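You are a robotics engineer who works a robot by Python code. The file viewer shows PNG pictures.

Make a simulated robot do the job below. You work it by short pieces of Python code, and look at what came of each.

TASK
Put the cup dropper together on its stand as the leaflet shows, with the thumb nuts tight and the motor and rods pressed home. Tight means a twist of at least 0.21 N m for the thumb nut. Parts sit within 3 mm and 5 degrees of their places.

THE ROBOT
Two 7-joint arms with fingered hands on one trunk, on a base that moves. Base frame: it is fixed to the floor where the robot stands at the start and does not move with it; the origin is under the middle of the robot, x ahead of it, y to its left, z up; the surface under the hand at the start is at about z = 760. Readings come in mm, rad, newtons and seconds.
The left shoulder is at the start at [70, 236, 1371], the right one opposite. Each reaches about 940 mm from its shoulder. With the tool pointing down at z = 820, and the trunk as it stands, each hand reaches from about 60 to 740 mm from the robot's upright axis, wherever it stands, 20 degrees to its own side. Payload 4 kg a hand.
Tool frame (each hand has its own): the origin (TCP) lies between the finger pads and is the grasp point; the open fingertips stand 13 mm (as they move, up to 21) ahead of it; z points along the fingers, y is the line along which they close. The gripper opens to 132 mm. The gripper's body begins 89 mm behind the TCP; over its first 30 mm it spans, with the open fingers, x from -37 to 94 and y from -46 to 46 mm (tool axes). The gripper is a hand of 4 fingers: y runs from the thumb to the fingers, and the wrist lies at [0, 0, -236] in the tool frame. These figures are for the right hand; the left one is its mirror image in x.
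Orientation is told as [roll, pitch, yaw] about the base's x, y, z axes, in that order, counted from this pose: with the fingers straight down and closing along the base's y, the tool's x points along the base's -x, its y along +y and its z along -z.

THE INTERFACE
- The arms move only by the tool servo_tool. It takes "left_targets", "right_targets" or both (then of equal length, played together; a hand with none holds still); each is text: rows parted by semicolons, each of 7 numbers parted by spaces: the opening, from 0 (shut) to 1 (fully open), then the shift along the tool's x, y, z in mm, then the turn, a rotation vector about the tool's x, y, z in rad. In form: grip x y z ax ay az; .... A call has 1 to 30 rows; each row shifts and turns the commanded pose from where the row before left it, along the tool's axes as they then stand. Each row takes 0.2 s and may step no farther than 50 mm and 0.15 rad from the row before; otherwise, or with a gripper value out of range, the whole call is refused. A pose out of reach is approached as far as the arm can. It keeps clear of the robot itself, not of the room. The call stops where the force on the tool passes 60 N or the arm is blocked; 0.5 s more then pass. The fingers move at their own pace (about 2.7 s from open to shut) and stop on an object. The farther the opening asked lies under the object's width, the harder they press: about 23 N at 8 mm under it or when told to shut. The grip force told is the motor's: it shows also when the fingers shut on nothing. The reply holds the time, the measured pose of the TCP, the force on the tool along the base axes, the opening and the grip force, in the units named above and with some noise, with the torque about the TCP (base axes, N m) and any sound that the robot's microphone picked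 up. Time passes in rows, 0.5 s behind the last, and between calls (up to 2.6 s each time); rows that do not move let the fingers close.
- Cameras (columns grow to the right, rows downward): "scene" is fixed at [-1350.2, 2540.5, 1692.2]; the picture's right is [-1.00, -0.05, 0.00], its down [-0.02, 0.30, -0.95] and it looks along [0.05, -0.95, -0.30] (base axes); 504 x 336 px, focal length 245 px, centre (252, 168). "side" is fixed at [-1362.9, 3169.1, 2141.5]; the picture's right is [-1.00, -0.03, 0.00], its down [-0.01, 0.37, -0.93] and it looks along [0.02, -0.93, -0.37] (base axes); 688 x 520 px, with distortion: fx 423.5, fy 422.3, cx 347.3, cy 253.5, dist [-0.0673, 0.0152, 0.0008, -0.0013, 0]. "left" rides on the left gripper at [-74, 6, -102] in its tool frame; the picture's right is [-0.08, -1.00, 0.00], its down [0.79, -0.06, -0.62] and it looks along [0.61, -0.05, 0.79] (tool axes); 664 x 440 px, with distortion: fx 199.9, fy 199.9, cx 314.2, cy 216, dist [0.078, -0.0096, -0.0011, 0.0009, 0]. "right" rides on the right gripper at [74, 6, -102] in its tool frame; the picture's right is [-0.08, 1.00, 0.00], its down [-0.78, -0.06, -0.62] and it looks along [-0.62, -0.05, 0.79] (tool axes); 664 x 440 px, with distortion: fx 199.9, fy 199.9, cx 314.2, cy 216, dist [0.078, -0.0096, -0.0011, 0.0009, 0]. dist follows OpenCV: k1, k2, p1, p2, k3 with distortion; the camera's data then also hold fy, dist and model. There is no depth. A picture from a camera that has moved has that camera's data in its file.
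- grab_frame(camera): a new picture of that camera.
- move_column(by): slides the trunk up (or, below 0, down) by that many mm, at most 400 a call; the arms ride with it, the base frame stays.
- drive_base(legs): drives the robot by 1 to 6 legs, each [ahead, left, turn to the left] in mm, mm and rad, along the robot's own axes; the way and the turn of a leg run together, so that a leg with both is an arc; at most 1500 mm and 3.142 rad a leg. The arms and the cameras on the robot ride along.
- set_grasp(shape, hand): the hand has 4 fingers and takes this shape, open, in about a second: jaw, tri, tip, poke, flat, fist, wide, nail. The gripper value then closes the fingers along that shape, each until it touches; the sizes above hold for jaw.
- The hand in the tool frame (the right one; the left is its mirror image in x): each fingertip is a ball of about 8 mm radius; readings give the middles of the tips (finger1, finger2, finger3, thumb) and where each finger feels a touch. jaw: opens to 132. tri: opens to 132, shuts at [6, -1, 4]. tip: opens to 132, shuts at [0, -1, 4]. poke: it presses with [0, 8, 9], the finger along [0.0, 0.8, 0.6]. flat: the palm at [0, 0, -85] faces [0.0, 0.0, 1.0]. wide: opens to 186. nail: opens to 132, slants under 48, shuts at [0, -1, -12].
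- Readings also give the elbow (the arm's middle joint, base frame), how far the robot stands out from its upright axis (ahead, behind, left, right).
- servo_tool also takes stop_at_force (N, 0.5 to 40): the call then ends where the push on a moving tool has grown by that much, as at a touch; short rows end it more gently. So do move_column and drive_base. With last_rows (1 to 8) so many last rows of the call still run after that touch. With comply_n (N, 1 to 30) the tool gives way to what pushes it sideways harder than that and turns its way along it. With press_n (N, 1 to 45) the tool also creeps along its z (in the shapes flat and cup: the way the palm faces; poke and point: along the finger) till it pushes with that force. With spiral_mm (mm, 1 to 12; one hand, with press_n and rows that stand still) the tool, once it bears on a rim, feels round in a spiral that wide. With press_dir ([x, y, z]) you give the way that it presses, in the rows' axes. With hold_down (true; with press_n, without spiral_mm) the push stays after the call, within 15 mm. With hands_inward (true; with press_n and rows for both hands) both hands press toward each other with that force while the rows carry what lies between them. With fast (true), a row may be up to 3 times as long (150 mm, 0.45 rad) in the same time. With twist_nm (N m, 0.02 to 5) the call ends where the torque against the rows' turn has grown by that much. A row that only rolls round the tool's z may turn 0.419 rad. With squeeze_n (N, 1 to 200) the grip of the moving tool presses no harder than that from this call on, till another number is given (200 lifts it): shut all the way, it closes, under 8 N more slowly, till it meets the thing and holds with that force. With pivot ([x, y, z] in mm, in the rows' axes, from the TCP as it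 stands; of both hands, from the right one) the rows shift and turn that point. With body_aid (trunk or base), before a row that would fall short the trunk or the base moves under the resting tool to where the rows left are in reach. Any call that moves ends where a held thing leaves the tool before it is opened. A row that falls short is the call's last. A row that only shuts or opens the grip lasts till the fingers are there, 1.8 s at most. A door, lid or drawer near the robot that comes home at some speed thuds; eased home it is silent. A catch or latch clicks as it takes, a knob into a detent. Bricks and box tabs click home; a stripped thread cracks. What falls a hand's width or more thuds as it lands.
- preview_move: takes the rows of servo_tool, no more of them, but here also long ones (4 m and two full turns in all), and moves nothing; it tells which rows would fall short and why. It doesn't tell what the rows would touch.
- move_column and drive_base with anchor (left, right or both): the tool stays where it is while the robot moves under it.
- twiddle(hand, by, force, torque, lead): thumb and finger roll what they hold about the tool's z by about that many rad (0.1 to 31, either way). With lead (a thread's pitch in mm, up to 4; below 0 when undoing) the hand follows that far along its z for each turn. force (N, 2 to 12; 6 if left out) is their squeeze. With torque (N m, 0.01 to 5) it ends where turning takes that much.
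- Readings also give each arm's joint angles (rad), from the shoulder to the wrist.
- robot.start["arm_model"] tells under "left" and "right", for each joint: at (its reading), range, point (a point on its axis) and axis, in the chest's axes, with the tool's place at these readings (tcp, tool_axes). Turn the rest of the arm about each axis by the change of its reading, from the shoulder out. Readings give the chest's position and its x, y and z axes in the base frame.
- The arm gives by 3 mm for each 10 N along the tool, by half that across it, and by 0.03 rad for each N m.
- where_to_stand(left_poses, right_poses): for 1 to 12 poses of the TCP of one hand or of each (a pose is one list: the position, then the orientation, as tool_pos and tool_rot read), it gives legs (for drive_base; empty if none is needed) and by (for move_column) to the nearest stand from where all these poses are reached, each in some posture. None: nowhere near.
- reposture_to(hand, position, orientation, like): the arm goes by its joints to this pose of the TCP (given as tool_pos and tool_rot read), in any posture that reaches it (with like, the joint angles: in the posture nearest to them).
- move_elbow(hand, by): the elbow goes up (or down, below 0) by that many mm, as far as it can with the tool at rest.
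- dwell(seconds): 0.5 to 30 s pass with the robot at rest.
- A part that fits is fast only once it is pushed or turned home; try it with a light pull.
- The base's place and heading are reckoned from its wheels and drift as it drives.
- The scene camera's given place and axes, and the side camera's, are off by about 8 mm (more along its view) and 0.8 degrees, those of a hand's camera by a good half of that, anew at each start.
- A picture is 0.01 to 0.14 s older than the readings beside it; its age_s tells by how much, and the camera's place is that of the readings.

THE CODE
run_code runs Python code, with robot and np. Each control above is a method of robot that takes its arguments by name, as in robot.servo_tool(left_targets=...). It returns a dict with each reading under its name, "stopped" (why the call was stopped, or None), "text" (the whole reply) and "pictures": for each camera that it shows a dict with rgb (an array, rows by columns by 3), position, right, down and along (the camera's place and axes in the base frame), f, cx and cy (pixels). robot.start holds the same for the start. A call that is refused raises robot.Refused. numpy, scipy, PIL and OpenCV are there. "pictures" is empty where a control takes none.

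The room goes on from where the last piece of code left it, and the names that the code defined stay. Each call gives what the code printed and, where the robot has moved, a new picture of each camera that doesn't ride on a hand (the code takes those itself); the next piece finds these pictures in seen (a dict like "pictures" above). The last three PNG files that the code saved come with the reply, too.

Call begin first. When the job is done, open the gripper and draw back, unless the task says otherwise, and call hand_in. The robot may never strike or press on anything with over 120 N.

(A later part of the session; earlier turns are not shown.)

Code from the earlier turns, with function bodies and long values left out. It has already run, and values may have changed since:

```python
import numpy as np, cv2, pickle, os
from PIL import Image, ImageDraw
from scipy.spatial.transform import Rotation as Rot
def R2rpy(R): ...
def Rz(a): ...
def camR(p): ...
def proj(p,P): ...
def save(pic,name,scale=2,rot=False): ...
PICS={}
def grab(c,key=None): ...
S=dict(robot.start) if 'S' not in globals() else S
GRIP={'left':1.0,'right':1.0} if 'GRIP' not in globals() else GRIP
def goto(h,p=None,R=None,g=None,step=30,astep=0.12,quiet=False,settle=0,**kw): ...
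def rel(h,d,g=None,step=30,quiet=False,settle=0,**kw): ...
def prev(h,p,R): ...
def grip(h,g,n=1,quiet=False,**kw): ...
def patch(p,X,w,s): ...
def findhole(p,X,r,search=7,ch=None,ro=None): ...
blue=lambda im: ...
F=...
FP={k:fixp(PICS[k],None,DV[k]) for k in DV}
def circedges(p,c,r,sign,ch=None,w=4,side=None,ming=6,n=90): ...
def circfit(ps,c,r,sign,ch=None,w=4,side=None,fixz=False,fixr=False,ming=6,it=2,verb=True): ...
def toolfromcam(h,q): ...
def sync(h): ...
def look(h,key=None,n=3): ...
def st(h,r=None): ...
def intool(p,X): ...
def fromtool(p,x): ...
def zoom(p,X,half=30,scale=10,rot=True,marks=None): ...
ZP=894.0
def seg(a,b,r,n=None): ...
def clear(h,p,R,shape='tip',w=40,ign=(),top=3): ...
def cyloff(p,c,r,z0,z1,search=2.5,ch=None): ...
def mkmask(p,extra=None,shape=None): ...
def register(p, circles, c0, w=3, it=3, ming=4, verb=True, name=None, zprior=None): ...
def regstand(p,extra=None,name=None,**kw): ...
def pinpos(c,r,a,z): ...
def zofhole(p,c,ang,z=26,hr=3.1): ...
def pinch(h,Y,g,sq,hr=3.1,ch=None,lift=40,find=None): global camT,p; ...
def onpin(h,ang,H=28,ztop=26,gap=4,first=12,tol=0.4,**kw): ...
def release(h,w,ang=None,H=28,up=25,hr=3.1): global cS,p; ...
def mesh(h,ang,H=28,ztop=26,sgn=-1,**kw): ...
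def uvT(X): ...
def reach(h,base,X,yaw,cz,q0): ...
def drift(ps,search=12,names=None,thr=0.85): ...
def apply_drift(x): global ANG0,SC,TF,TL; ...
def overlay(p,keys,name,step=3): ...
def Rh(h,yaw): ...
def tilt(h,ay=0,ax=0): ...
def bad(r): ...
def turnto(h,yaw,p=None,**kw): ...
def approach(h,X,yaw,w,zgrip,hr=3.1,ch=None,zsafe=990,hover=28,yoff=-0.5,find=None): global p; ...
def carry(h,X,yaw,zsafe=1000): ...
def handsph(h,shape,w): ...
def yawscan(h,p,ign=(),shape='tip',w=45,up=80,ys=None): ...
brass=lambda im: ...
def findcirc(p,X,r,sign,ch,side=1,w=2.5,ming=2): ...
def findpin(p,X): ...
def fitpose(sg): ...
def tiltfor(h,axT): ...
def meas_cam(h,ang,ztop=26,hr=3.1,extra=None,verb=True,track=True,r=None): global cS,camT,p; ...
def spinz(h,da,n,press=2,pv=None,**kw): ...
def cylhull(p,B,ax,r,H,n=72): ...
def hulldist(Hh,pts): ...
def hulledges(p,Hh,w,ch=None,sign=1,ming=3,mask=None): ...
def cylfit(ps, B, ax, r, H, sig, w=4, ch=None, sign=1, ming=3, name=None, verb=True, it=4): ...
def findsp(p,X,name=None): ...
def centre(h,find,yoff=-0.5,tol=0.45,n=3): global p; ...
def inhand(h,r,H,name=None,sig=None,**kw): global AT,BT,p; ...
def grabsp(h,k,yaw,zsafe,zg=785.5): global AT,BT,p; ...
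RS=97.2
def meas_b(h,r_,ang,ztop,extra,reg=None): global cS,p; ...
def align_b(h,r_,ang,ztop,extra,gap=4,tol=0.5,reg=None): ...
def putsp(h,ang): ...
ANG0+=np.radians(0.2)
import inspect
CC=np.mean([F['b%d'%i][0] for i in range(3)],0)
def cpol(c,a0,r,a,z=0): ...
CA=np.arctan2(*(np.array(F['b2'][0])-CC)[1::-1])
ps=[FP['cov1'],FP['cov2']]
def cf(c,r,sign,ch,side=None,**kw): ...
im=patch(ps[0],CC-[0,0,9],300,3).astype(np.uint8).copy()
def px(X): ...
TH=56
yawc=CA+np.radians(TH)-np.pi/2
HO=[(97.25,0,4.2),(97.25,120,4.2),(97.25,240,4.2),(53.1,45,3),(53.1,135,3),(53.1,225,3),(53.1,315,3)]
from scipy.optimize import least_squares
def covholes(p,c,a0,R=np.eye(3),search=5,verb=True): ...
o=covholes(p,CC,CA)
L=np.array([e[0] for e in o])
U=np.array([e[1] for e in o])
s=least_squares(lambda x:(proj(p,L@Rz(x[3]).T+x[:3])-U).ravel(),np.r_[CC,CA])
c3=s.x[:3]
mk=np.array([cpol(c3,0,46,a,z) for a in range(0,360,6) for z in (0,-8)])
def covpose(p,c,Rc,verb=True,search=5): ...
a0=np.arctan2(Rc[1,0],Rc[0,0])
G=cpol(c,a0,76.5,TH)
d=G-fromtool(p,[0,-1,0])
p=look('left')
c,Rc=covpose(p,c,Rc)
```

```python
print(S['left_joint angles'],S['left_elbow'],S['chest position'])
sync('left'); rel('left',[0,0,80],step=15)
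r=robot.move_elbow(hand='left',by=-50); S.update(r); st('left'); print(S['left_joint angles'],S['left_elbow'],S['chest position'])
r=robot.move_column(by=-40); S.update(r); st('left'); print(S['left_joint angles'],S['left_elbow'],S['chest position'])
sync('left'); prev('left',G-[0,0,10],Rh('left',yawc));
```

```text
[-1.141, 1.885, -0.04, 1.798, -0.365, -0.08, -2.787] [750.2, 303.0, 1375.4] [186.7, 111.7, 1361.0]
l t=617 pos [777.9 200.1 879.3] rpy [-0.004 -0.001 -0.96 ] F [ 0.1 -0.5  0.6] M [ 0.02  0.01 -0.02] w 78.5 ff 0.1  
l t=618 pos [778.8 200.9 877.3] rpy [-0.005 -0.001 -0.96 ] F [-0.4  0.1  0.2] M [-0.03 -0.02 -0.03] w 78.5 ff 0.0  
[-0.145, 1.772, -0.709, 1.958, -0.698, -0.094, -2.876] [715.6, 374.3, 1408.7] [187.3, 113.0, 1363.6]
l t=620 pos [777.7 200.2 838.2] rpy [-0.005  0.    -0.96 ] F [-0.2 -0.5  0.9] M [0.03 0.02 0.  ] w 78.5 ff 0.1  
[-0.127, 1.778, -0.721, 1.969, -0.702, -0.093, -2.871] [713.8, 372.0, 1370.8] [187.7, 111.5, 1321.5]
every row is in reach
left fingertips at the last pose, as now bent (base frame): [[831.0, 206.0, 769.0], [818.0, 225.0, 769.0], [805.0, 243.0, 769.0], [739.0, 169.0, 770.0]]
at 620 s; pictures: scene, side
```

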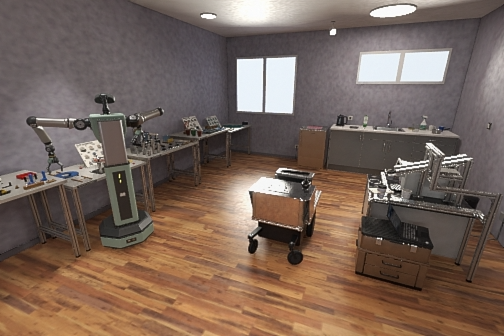

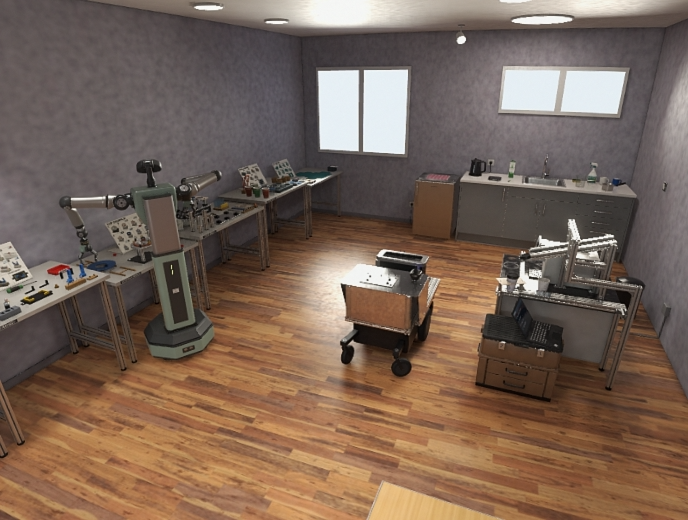

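```python
p=look('left'); c,Rc=covpose(p,c,Rc); G=cpol(c,a0,76.5,TH); d=G-fromtool(p,[0,-1,0]); print(d)
rel('left',[d[0],d[1],d[2]+14],step=10,stop_at_force=4,settle=1)
p=look('left'); c,Rc=covpose(p,c,Rc); G=cpol(c,a0,76.5,TH); d=G-fromtool(p,[0,-1,0]); print(d)
r=rel('left',d,step=3,stop_at_force=3,settle=1)
p=look('left'); c,Rc=covpose(p,c,Rc); print('centre in tool',intool(p,c)); print(S['left_fingertips'],S['left_joint angles']); save(p,'b.png',rot=True)
```

```text
cover [713.55 156.01 783.13] normal [-0.001 -0.001  1.   ] ang -21.03 holes [0, 120, 240, 45, 225, 315] max res 0.09
[  0.733  -1.171 -54.711]
l t=622 pos [779.1 198.9 796.5] rpy [-0.004  0.    -0.96 ] F [-0.7 -0.3  0.5] M [0.   0.02 0.02] w 78.5 ff 0.0  
cover [714.   154.65 784.68] normal [-0.002 -0.001  1.   ] ang -21.02 holes [0, 120, 240, 45, 225, 315] max res 0.14
[ -0.982   0.037 -13.344]
l t=623 pos [779.1 198.2 784.1] rpy [-0.005  0.001 -0.959] F [-0.6  0.3 -0.9] M [-0.01  0.01  0.01] w 78.5 ff 0.1  
cover [714.55 154.97 783.17] normal [-0.002  0.001  1.   ] ang -20.96 holes [0, 120, 240, 45, 225, 315] max res 0.15
centre in tool [  0.284 -77.437   0.246]
[[-23.5, 47.0, 4.8], [0.0, 47.5, 5.1], [23.1, 47.0, 4.6], [-0.3, -48.6, 3.3]] [-0.152, 1.593, -0.682, 1.834, -0.747, -0.168, -2.974]
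at 623 s; pictures: scene, side, b.png
```

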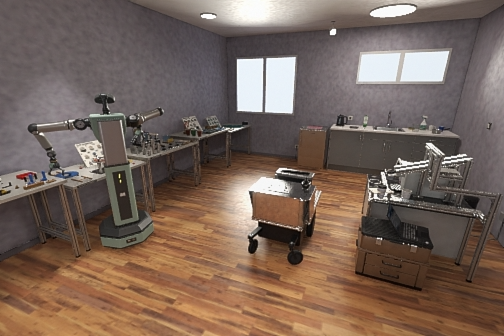

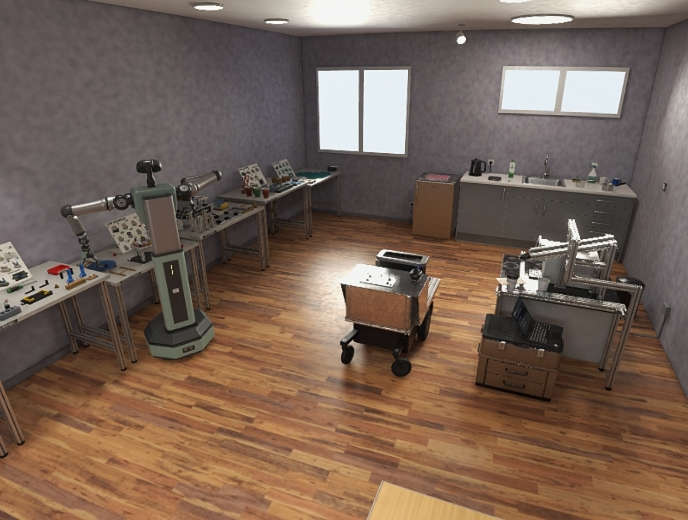

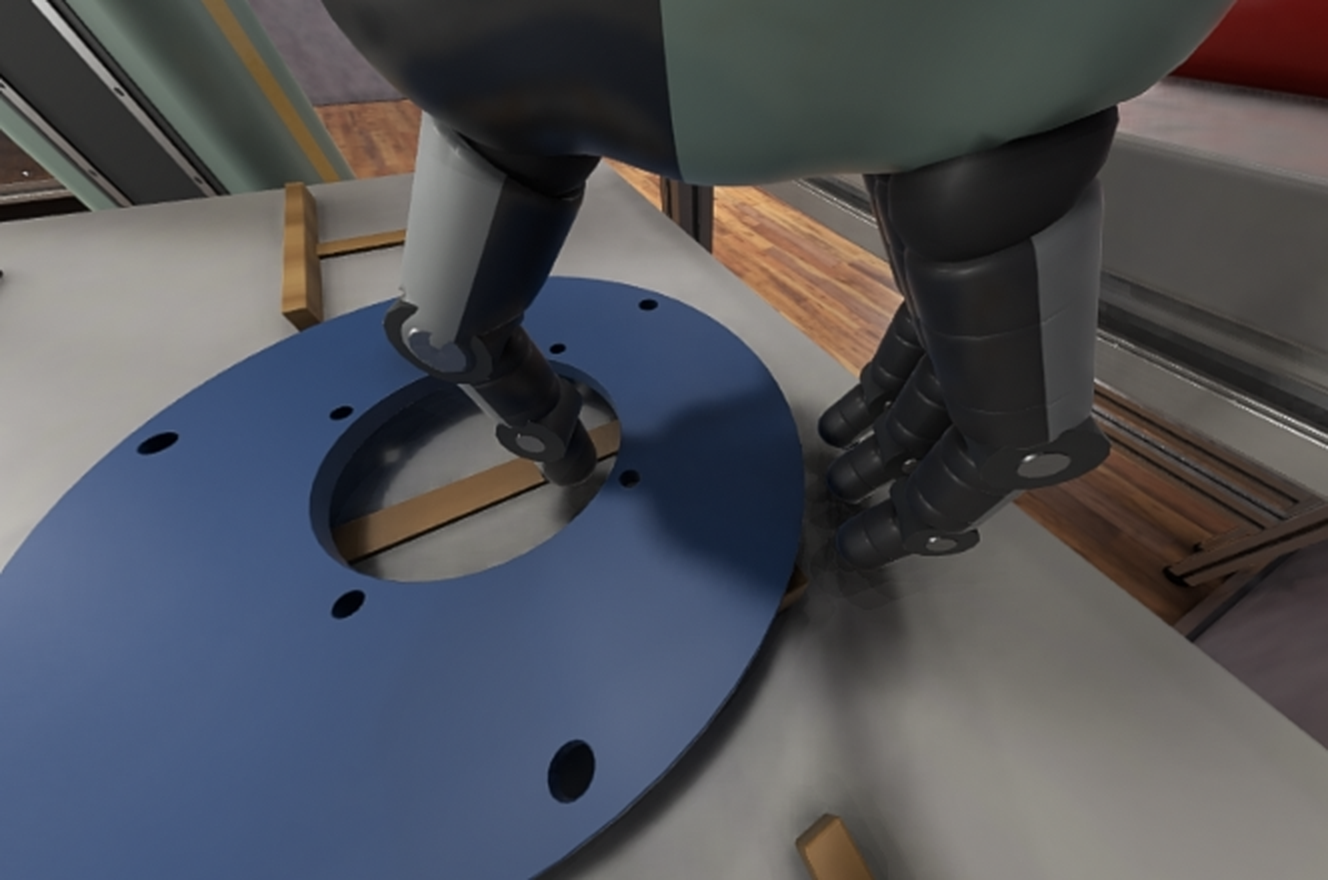

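```python
rel('left',[0,0,-1],settle=1,quiet=True)
grip('left',0.2,3,squeeze_n=200); print(S['left_fingertips'])
p=look('left'); c,Rc=covpose(p,c,Rc); CT=intool(p,c); RT=p['tool'][1].T@Rc; print('centre in tool',CT)
r=rel('left',[0,0,8],step=2,settle=3); print(S['left_fingertips'])
p=look('left'); c,Rc=covpose(p,fromtool(p,CT),p['tool'][1]@RT,search=8); CT=intool(p,c); RT=p['tool'][1].T@Rc; print('centre in tool',CT); save(p,'b.png',rot=True)
```

```text
l t=625 pos [779.  198.1 784.1] rpy [-0.004  0.001 -0.959] F [-0.5 -0.5  0.5] M [ 0.02 -0.02 -0.01] w 53.5 ff 23.2  {'left_touch': [[-22.1, 25.6, 5.4], [-0.1, 28.7, 4.7], [22.0, 26.9, 5.0], [-0.8, -32.4, 3.6]], 'left_mean force': [-0.02, 0.08, 0.15]}
[[-23.1, 32.5, 5.6], [-0.6, 35.1, 3.8], [22.8, 33.9, 5.0], [0.0, -37.8, 3.4]]
cover [713.63 154.19 783.62] normal [0.001 0.001 1.   ] ang -20.79 holes [0, 120, 240, 225, 315] max res 0.15
centre in tool [ -0.022 -78.478   0.265]
l t=627 pos [778.6 197.8 789.5] rpy [ 0.001  0.    -0.959] F [-0.4  0.6 -3.2] M [ 0.13 -0.19  0.  ] w 53.5 ff 22.6  {'left_touch': [[-22.1, 26.3, 4.4], [-0.5, 28.6, 4.2], [21.7, 26.4, 5.3], [-0.5, -31.7, 2.9]], 'left_mean force': [0.23, -0.1, -2.78]}
[[-23.1, 32.5, 5.6], [-0.6, 35.1, 3.8], [22.8, 33.9, 5.0], [0.0, -37.8, 3.4]]
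Traceback (most recent call last):
  File "code111", line 5, in <module>
    p=look('left'); c,Rc=covpose(p,fromtool(p,CT),p['tool'][1]@RT,search=8); CT=intool(p,c); RT=p['tool'][1].T@Rc; print('centre in tool',CT); save(p,'b.png',rot=True)
  File "code25", line 15, in look
    raw=avg(h,n); tp,Rt=toolfromcam(h,raw); S[h+'_tool_pos']=list(tp); S[h+'_tool_rot']=list(R2rpy(Rt))
                        ~~~~~~~~~~~^^^^^^^
  File "code25", line 10, in toolfromcam
    Rt=Rot.from_matrix(camR(q)).as_matrix()@CT[h][1].T
                                            ~~^^^
IndexError: only integers, slices (`:`), ellipsis (`...`), numpy.newaxis (`None`) and integer or boolean arrays are valid indices
at 627 s; pictures: scene, side
```

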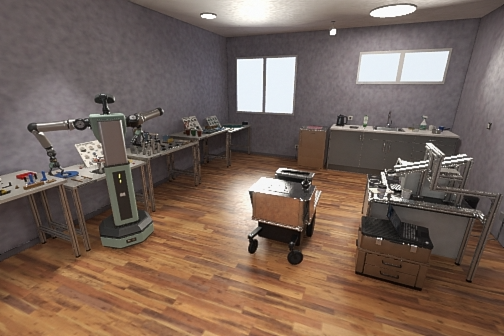

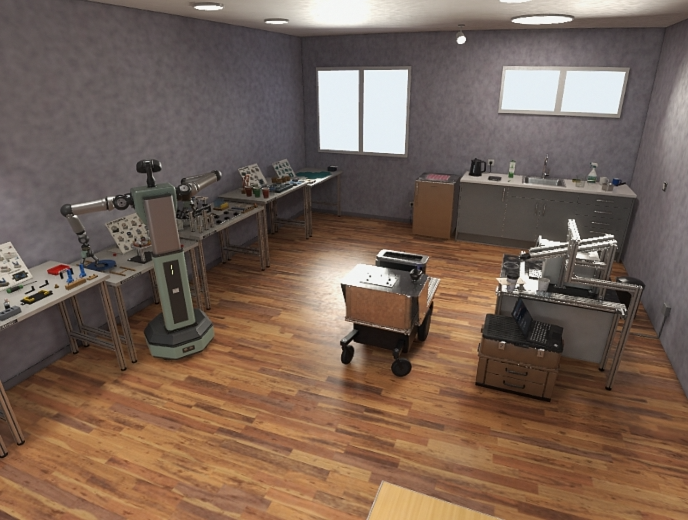

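```python
cvT=CT.copy(); cvR=RT.copy()
import types
def names(co):
    s=set(co.co_names)
    for k in co.co_consts:
        if isinstance(k,types.CodeType): s|=names(k)
    return s
new=['CT','RT','CC','CA','G','TH','HO','L','U','s','c','Rc','a0','mk','ps','cf','px','im','x','o','d','ok','R','X','X2','c3','q','k','Ys','a','yaw','yawc','f','cpol','covholes','covpose']
for n_,f_ in list(globals().items()):
    if isinstance(f_,types.FunctionType) and f_.__globals__ is globals():
        u=names(f_.__code__)&set(new)
        if u: print(n_,u,end='; ')
print()
CT={}
for h_ in('left','right'):
    ks=[k_ for k_ in FP if k_ in PICS and FP[k_].get('hand')==h_ and 'tool' in FP[k_]]; print(h_,ks[-6:])
    for k_ in ks[-3:]:
        tp_,Rt_=FP[k_]['tool']; raw_=PICS[k_]
        CT[h_]=(Rt_.T@(np.array(raw_['position'])-tp_),Rt_.T@Rot.from_matrix(camR(raw_)).as_matrix()); print(CT[h_][0],CT[h_][1].round(4).tolist())
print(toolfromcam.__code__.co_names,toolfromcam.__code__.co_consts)
for h_ in('left','right'):
    print(toolfromcam(h_,grab(h_))[0],S[h_+'_tool_pos'])
```

```text
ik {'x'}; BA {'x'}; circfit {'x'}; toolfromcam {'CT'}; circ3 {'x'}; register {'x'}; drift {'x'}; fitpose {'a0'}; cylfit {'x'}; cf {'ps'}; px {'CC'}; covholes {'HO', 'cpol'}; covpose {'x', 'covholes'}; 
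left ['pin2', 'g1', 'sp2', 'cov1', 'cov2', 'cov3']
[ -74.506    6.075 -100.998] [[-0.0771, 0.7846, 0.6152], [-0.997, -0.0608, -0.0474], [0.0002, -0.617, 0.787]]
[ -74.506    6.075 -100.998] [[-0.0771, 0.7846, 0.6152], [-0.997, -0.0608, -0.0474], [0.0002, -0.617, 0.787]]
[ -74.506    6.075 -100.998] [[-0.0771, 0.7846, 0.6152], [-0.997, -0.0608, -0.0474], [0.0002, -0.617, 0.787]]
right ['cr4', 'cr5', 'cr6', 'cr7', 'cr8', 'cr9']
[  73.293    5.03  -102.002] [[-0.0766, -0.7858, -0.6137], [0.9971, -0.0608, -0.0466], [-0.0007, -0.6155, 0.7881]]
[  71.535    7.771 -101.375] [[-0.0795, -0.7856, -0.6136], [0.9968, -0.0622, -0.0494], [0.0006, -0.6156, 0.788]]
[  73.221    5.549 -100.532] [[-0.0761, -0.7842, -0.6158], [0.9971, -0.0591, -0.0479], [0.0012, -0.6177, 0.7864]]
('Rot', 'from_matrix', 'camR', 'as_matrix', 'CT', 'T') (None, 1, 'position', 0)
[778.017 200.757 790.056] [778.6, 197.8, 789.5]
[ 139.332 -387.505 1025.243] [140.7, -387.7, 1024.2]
at 627 s; pictures: none, as the robot has not moved
```

```python
CTL=CT['left']; keys=list(PICS)
def ctof(h,ks):
    ts=[];Rs=[]
    for k in ks:
        q=PICS[k]
        if q.get('hand')==h and 'tool' in q:
            tp,Rt=q['tool']; ts.append(Rt.T@(q['position']-tp)); Rs.append(Rt.T@camR(q))
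    return (np.mean(ts,0),Rot.from_matrix(np.array(Rs)).mean().as_matrix()),len(ts)
best=None
for n_ in range(10,len(keys)+1):
    try: c_,m_=ctof('left',keys[:n_])
    except Exception: continue
    if np.linalg.norm(c_[0]-CTL[0])<1e-3: best=n_
print(best,len(keys),keys[best-3:best+3] if best else None)
CT['right'],m_=ctof('right',keys[:best or len(keys)]); print(CT['right'],m_, ctof('right',keys)[1])
CT_BACKUP=dict(CT)
p=look('left'); c,Rc=covpose(p,fromtool(p,cvT),p['tool'][1]@cvR,search=8); cvT=intool(p,c); cvR=p['tool'][1].T@Rc; print('centre in tool',cvT); save(p,'b.png',rot=True)
```

```text
40 54 ['s4', 't0', 't1', 'rs', 'k1', 'k2']
(array([  73.706,    5.608, -101.296]), array([[-0.077, -0.785, -0.615],
       [ 0.997, -0.061, -0.048],
       [ 0.   , -0.617,  0.787]])) 16 16
cover [713.85 155.52 788.33] normal [-0.018 -0.007  1.   ] ang -20.68 holes [0, 120, 240, 225, 315] max res 0.15
centre in tool [ -0.091 -78.513   1.42 ]
at 627 s; pictures: b.png
```

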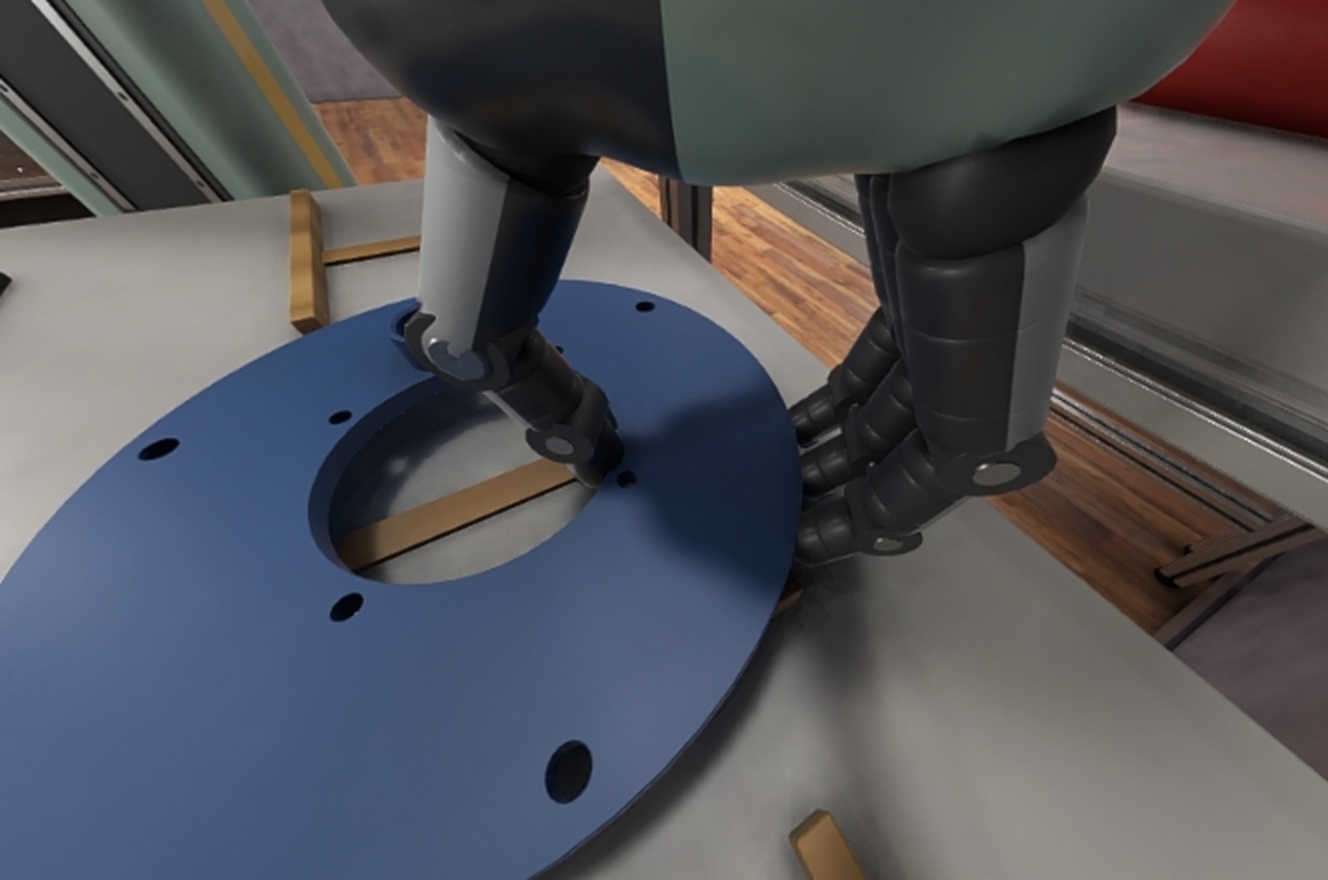

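```python
def cov(n=3):
    global p,c,Rc,cvT,cvR
    p=look('left',None,n); c,Rc=covpose(p,fromtool(p,cvT),p['tool'][1]@cvR,search=6); cvT=intool(p,c); cvR=p['tool'][1].T@Rc; print('centre in tool',cvT.round(2),'normal in tool',cvR[:,2].round(4))
r=rel('left',[0,0,10],step=3,settle=3); cov()
r=robot.dwell(seconds=3); S.update(r); cov(); print(r['text'][:600])
```

```text
l t=628 pos [779.5 199.4 800.3] rpy [ 0.001  0.    -0.959] F [ 0.3  0.1 -1.5] M [ 0.12 -0.16  0.01] w 53.5 ff 22.7  {'left_touch': [[-22.1, 25.9, 4.6], [0.5, 28.1, 4.7], [22.1, 26.8, 5.2], [-0.5, -32.3, 2.6]], 'left_mean force': [-0.06, -0.04, -2.36]}
cover [713.99 155.5  798.37] normal [-0.016 -0.005  1.   ] ang -20.77 holes [0, 120, 240, 225, 315] max res 0.15
centre in tool [ -0.08 -78.58   1.49] normal in tool [ 0.004 -0.015 -1.   ]
cover [713.99 155.49 798.36] normal [-0.016 -0.005  1.   ] ang -20.76 holes [0, 120, 240, 225, 315] max res 0.12
centre in tool [ -0.09 -78.58   1.49] normal in tool [ 0.004 -0.015 -1.   ]
t: 631.2
left_tool_pos: [779.5, 199.4, 800.3]
left_tool_rot: [0.001, 0.0, -0.959]
left_wrist_force: [1.0, 0.1, -2.5]
left_mean force: [-0.06, -0.02, -2.78]
left_moment: [0.14, -0.21, -0.05]
left_gripper_width: 53.5
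left_finger_force: 23.0
left_shape: jaw
left_fingertips: [[-23.1, 32.5, 5.6], [-0.6, 35.1, 3.8], [22.8, 33.9, 5.0], [0.0, -37.8, 3.4]]
left_touch: [[-21.8, 26.2, 5.5], [-0.1, 28.8, 4.7], [22.0, 27.1, 5.5], [0.1, -31.7, 2.7]]
left_joint angles: [-0.15, 1.651, -0.689, 1.883, -0.735, -0.155, -2.936]
left_elbow: [713.3, 381.2, 1324.8]
right_tool_pos: [140.7, -387.7, 1024.1]
right_tool_r
at 631 s; pictures: scene, side
```

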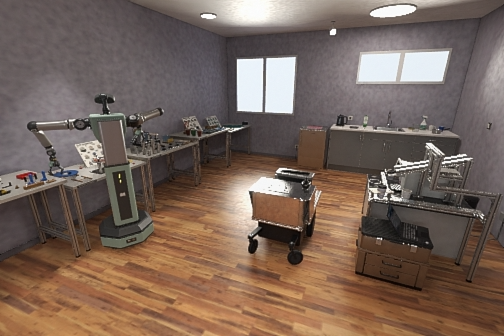

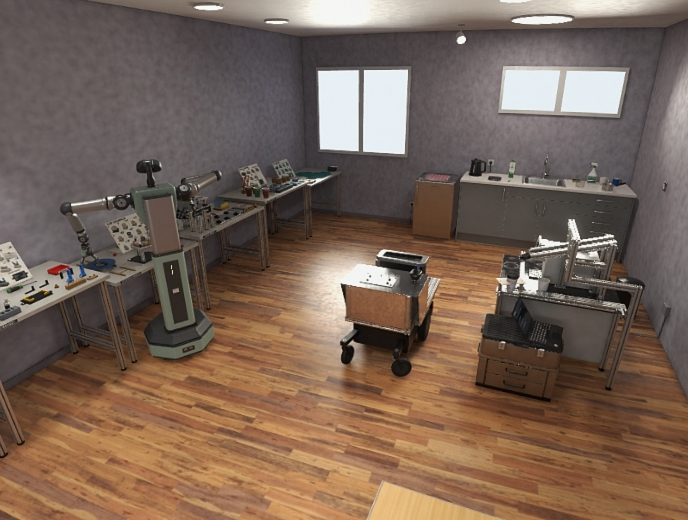

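```python
r=robot.move_column(by=120); S.update(r); st('left'); sync('left')
r=rel('left',[0,0,60],step=12,settle=1); cov()
Rtg=Rz(ANG0)@cvR.T; ctg=np.array([433.5,-57.1,980.]); Ptg=ctg-Rtg@cvT; print(Ptg,R2rpy(Rtg))
prev('left',Ptg,Rtg); prev('left',Ptg-[0,0,50],Rtg); print(S['left_joint angles'],S['chest position'])
```

```text
l t=633 pos [778.9 198.8 920.5] rpy [ 0.001  0.    -0.959] F [ 0.3 -0.4 -3.1] M [ 0.12 -0.18  0.  ] w 53.5 ff 22.8  {'left_touch': [[-21.4, 26.0, 5.6], [0.4, 29.0, 5.3], [22.1, 26.7, 4.6], [0.6, -32.7, 3.2]], 'left_mean force': [-0.06, -0.02, -2.78]}
l t=635 pos [779.  199.3 980.6] rpy [-0.002 -0.002 -0.96 ] F [ 1.3 -1.2 -3.2] M [ 0.14 -0.19  0.02] w 53.5 ff 22.4  {'left_touch': [[-22.2, 26.2, 4.9], [0.4, 28.8, 5.3], [21.6, 26.9, 5.1], [0.1, -32.3, 2.7]]}
cover [713.2  155.74 977.53] normal [-0.015 -0.005  1.   ] ang -20.62 holes [0, 120, 240, 225, 315] max res 0.06
centre in tool [ -0.14 -78.75   1.77] normal in tool [ 0.003 -0.017 -1.   ]
[498.039 -11.933 980.401] [-0.017  0.003 -0.962]
every row is in reach
left fingertips at the last pose, as now bent (base frame): [[538.0, -14.0, 976.0], [528.0, 6.0, 976.0], [513.0, 24.0, 976.0], [468.0, -35.0, 979.0]]
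every row is in reach
left fingertips at the last pose, as now bent (base frame): [[538.0, -14.0, 926.0], [528.0, 6.0, 926.0], [513.0, 24.0, 926.0], [468.0, -35.0, 929.0]]
[-0.103, 1.848, -0.74, 2.016, -0.688, -0.063, -2.838] [187.6, 111.3, 1441.7]
at 635 s; pictures: scene, side
```

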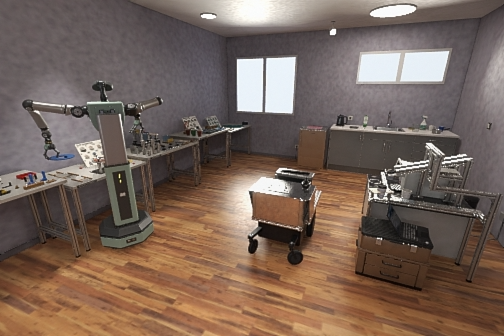

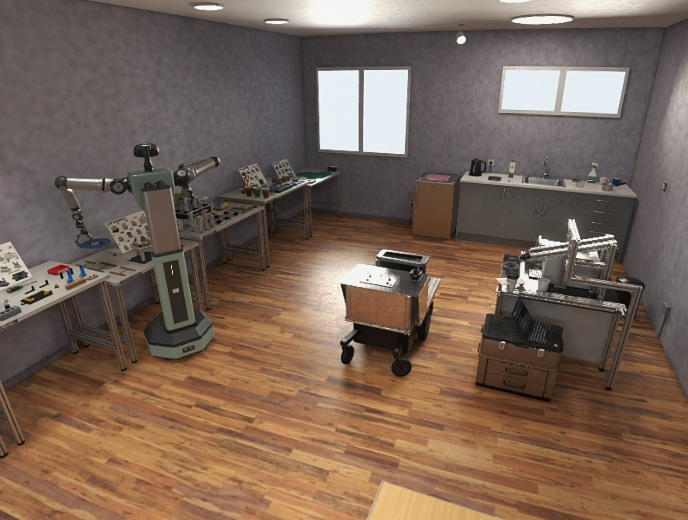

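```python
sync('left'); mid=np.array([650,60,982.])
r=goto('left',mid,Rtg,step=14,quiet=True); sync('left')
r=goto('left',Ptg,Rtg,step=12,settle=2); print(S['left_joint angles'])
cov(); save(p,'b.png',rot=True)
```

```text
l t=642 pos [496.3 -12.6 981.6] rpy [-0.014  0.007 -0.965] F [ 0.2 -0.2 -1.7] M [ 0.13 -0.17  0.  ] w 53.0 ff 22.9  {'left_touch': [[-21.9, 26.2, 5.1], [-0.4, 29.4, 5.5], [22.4, 26.9, 5.2], [0.2, -32.4, 3.2]], 'left_mean force': [-0.12, -0.11, -3.28]}
[1.124, 0.799, -1.691, 2.374, -1.471, -0.529, -1.602]
cover [431.05 -54.61 979.36] normal [-0.012 -0.004  1.   ] ang -21.01 holes [0, 120, 240, 225, 315] max res 0.48
centre in tool [ -0.15 -78.7    2.18] normal in tool [ 0.008 -0.025 -1.   ]
at 641 s; pictures: scene, side, b.png
```

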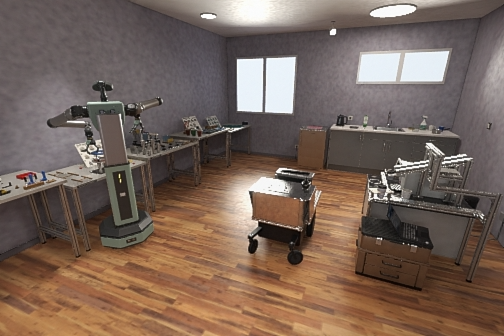

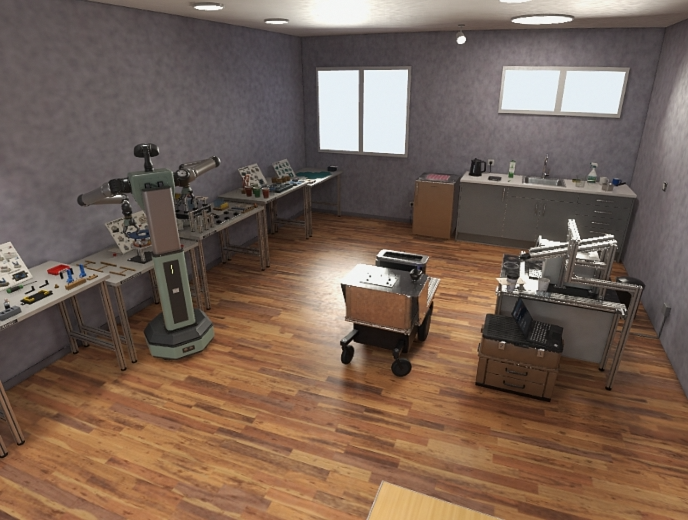

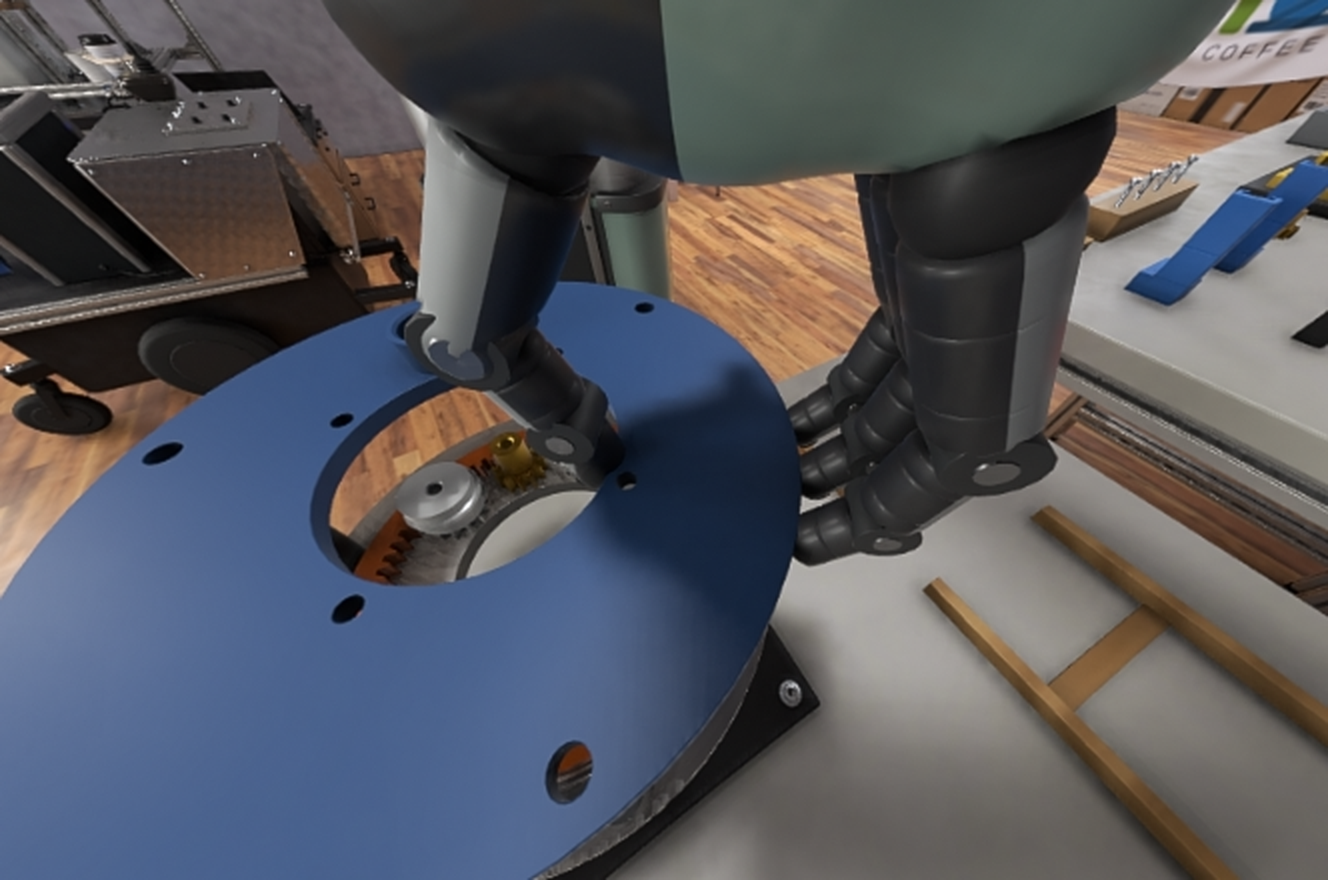

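```python
Rtg=Rz(ANG0)@cvR.T; ctg=np.array([433.5,-57.1,962.]); Ptg=ctg-Rtg@cvT; print(Ptg,R2rpy(Rtg))
sync('left'); r=goto('left',Ptg,Rtg,step=4,settle=2,stop_at_force=3); print(S['left_joint angles'])
cov(); save(p,'b.png',rot=True)
GRIP['right']=1.0; tilt('right',0)
Xr=np.array([335,-265,1030.]); print(clear('right',Xr,Rh('right',1.1),'tip',132)); prev('right',Xr,Rh('right',1.1));
```

```text
[498.211 -12.253 962.245] [-0.025  0.008 -0.967]
l t=643 pos [498.7 -15.8 963. ] rpy [-0.028  0.007 -0.965] F [-0.1  0.6 -2.9] M [ 0.14 -0.2   0.  ] w 53.3 ff 22.5  {'left_touch': [[-22.0, 26.1, 5.5], [0.4, 28.3, 4.8], [22.0, 27.3, 4.7], [0.9, -32.1, 3.3]], 'left_mean force': [0.15, 0.1, -3.02]}
[1.229, 0.796, -1.868, 2.327, -1.297, -0.536, -1.679]
cover [432.25 -58.95 963.12] normal [-0.004  0.003  1.   ] ang -21.24 holes [0, 120, 240, 225, 315] max res 0.20
centre in tool [ -0.17 -79.33   2.94] normal in tool [ 0.014 -0.028 -1.   ]
[(134.8, 'stud2'), (162.7, 'rod0'), (166.5, 'plate')]
every row is in reach
right fingertips at the last pose, as now bent (base frame): [[234.0, -239.0, 1044.0], [309.0, -252.0, 1026.0], [256.0, -198.0, 1043.0], [364.0, -280.0, 1028.0]]
at 643 s; pictures: scene, side, b.png
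```

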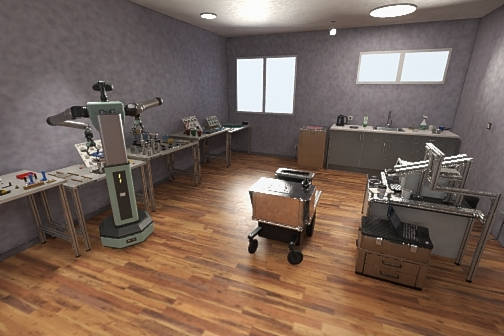

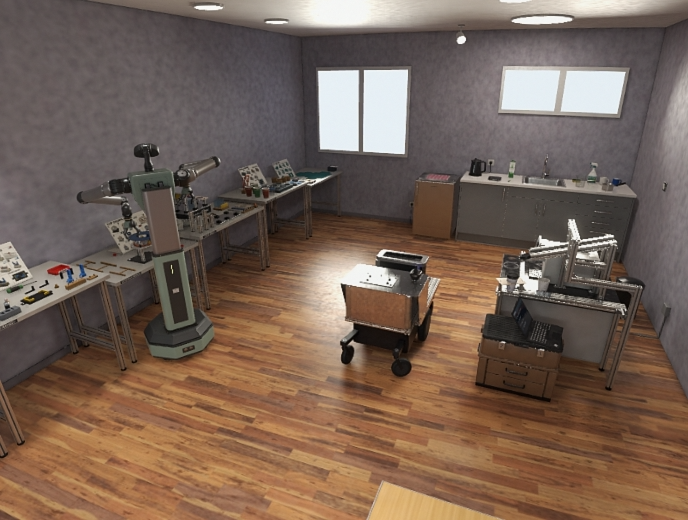

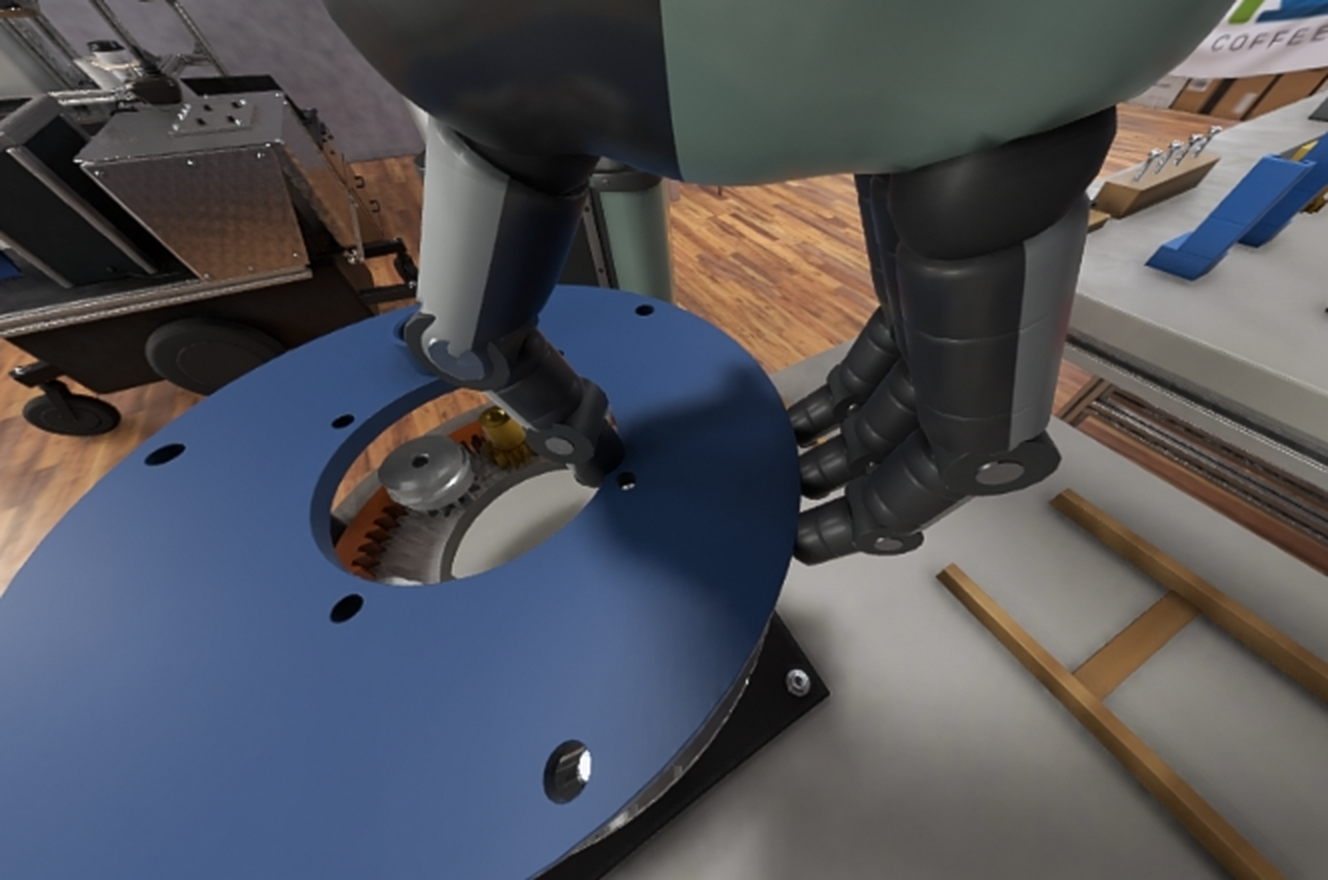

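```python
sync('right'); r=turnto('right',1.1,[335,-265,1030.],quiet=True)
sync('right'); r=goto('right',[345,-245,965.],Rh('right',1.1),step=15,settle=2)
pr=look('right','rc1',4); save(pr,'a.png',rot=True)
cov()
Image.fromarray(zoom(pr,[433,-57,930],110,5)).save('b.png')
```

```text
r t=648 pos [ 343.  -245.9  964.4] rpy [0.001 0.009 1.104] F [ 0.8  0.2 -0.5] M [-0.02  0.01  0.  ] w 132.0 ff 0.0  {'right_mean force': [-0.16, 0.28, -0.08]}
cover [432.76 -58.69 960.32] normal [-0.005  0.004  1.   ] ang -21.23 holes [0, 120, 240, 225, 315] max res 0.39
centre in tool [ -0.23 -79.39   3.06] normal in tool [ 0.013 -0.029 -1.   ]
at 648 s; pictures: scene, side, a.png, b.png
```

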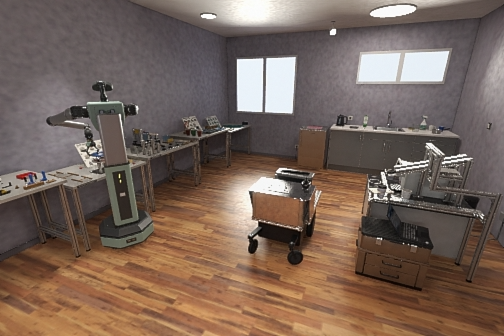

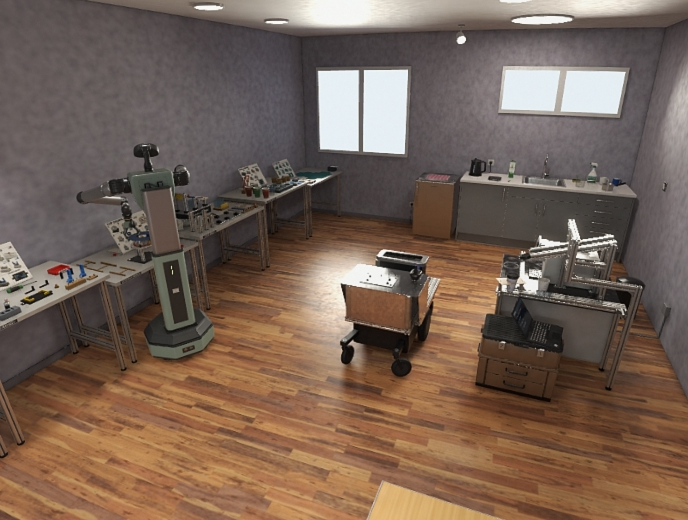

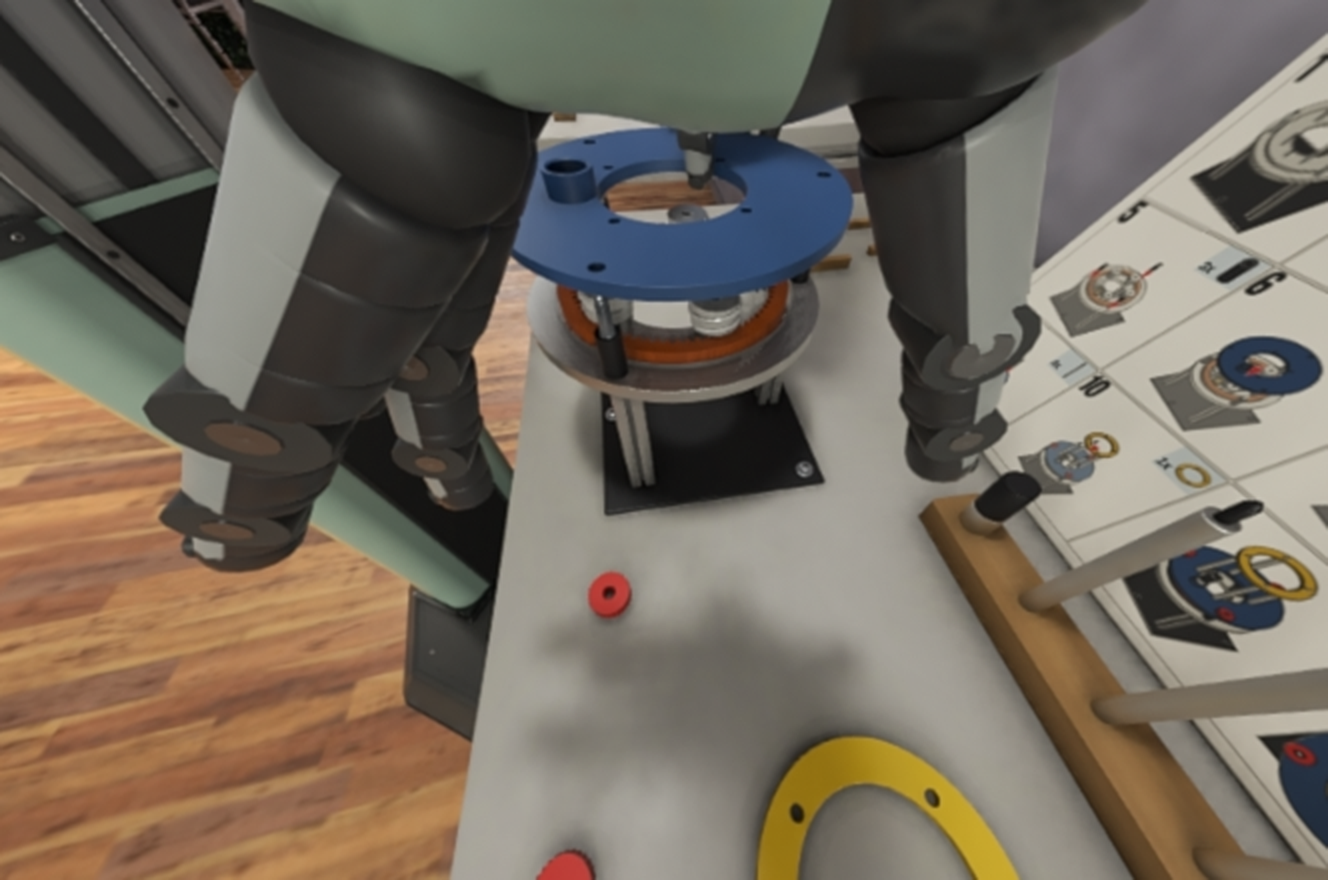

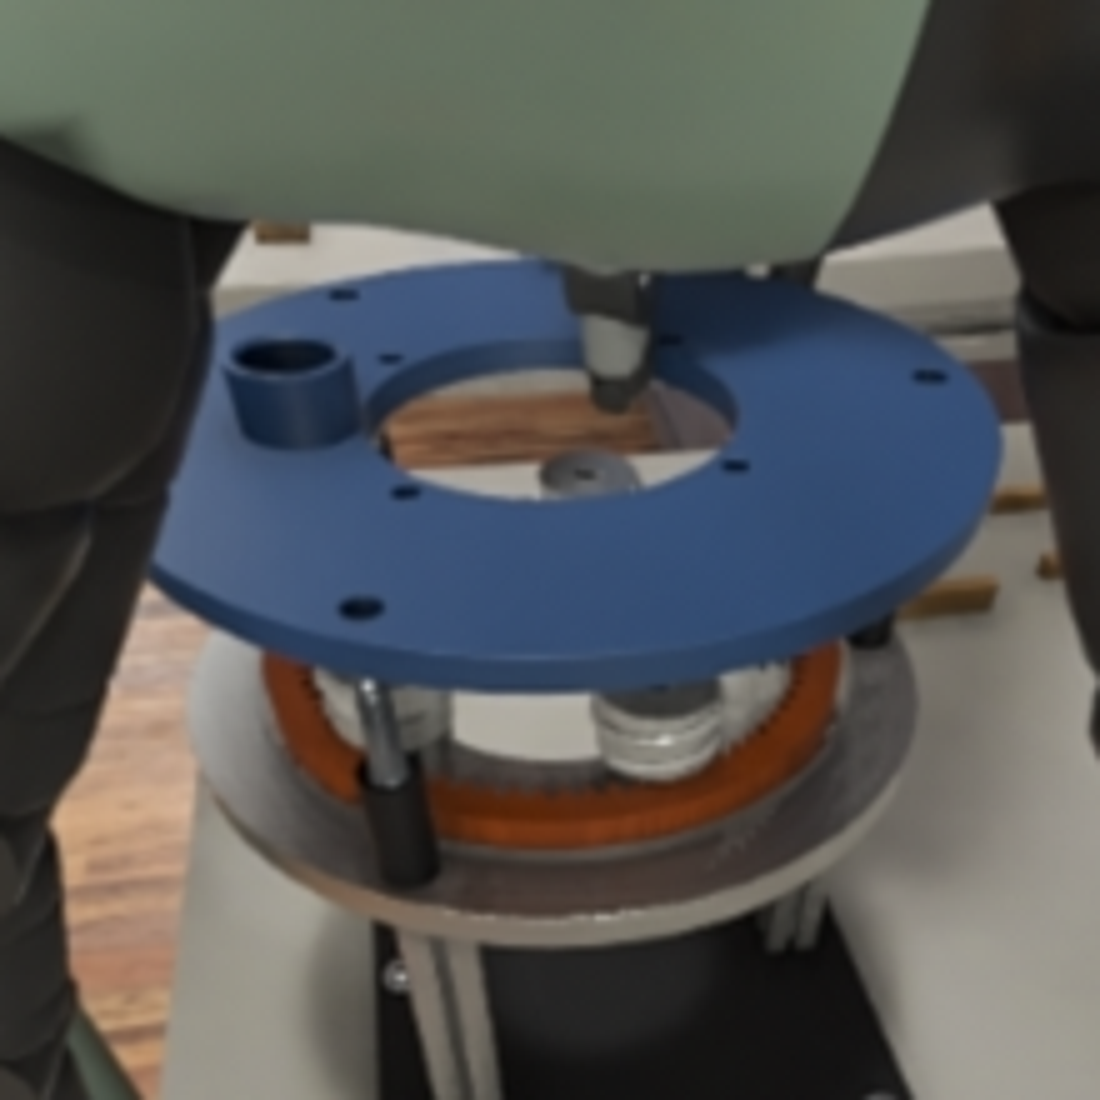

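```python
def covmask(q,c,Rc,grow=2):
    m=np.zeros((440,664),np.uint8); a=np.linspace(0,2*np.pi,120)
    def ring(r,z): return proj(q,c+np.c_[r*np.cos(a),r*np.sin(a),z+0*a]@Rc.T)
    for z in (0,-4,-8):
        mm=np.zeros((440,664),np.uint8); o=ring(107,z); o=o[o[:,0]>-1000]; cv2.fillPoly(mm,[np.clip(o,-3000,3000).astype(np.int32)],1); cv2.fillPoly(mm,[ring(46,z).astype(np.int32)],0); m|=mm
    return cv2.dilate(m,np.ones((2*grow+1,2*grow+1),np.uint8))>0
cr,Rr=covpose(pr,c,Rc,search=6)
pr['mask']|=covmask(pr,cr,Rr)
ST2=[(0,0,0,108,0,1,None),(0,0,0,108,0,-1,None),(0,0,-10,108,0,-1,None)]
sr=register(pr,ST2,[433.5,-57.1,ZP],name='a.png')
print('right: stand - cover',(sr-cr).round(2))
mk=np.array([pinpos(sr,RS,a,z) for a in(0,240) for z in (0,30,53.5)]+[cr+Rr@cpol([0,0,0],0,97.25,240,z) for z in (0,-8,-12)])
Image.fromarray(zoom(pr,pinpos(sr,RS,240,35),35,12,marks=mk)).save('b.png')
# left
mkmask(p); p['mask']|=covmask(p,c,Rc,1)
sl=register(p,[(0,0,0,46,0,1,None),(0,0,-10,46,0,1,None),(0,0,0,108,0,1,None),(0,0,0,108,0,-1,None)],[433.5,-57.1,ZP],zprior=0.3)
print('left: stand - cover',(sl-c).round(2))
Y,q,_=findhole(p,pinpos(sl,60,216,28),3.1,4); print('cam hole',Y-pinpos(sl,60,216,28),q)
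a_=np.linspace(0,2*np.pi,24)
mk=np.vstack([pinpos(sl,RS,0,53.5)+np.c_[3*np.cos(a_),3*np.sin(a_),0*a_],[pinpos(sl,RS,0,53.5)],c+Rc@cpol([0,0,0],0,97.25,0)+np.c_[4.5*np.cos(a_),4.5*np.sin(a_),0*a_]])
Image.fromarray(zoom(p,pinpos(sl,RS,0,53.5),24,16,marks=mk)).save('c.png')
```

```text
cover [435.32 -59.84 962.85] normal [-0.006  0.007  1.   ] ang -20.91 holes [240, 225, 315] max res 0.00
reg [435.31 -56.96 894.45] n [21, 79, 78] med 0.18
right: stand - cover [ -0.01   2.87 -68.4 ]
reg [433.15 -56.98 894.51] n [24, 26, 25, 26] med 0.24
left: stand - cover [  0.4    1.71 -65.81]
cam hole [ 1.309 -0.304  0.   ] 0.81965995
at 648 s; pictures: a.png, b.png, c.png
```

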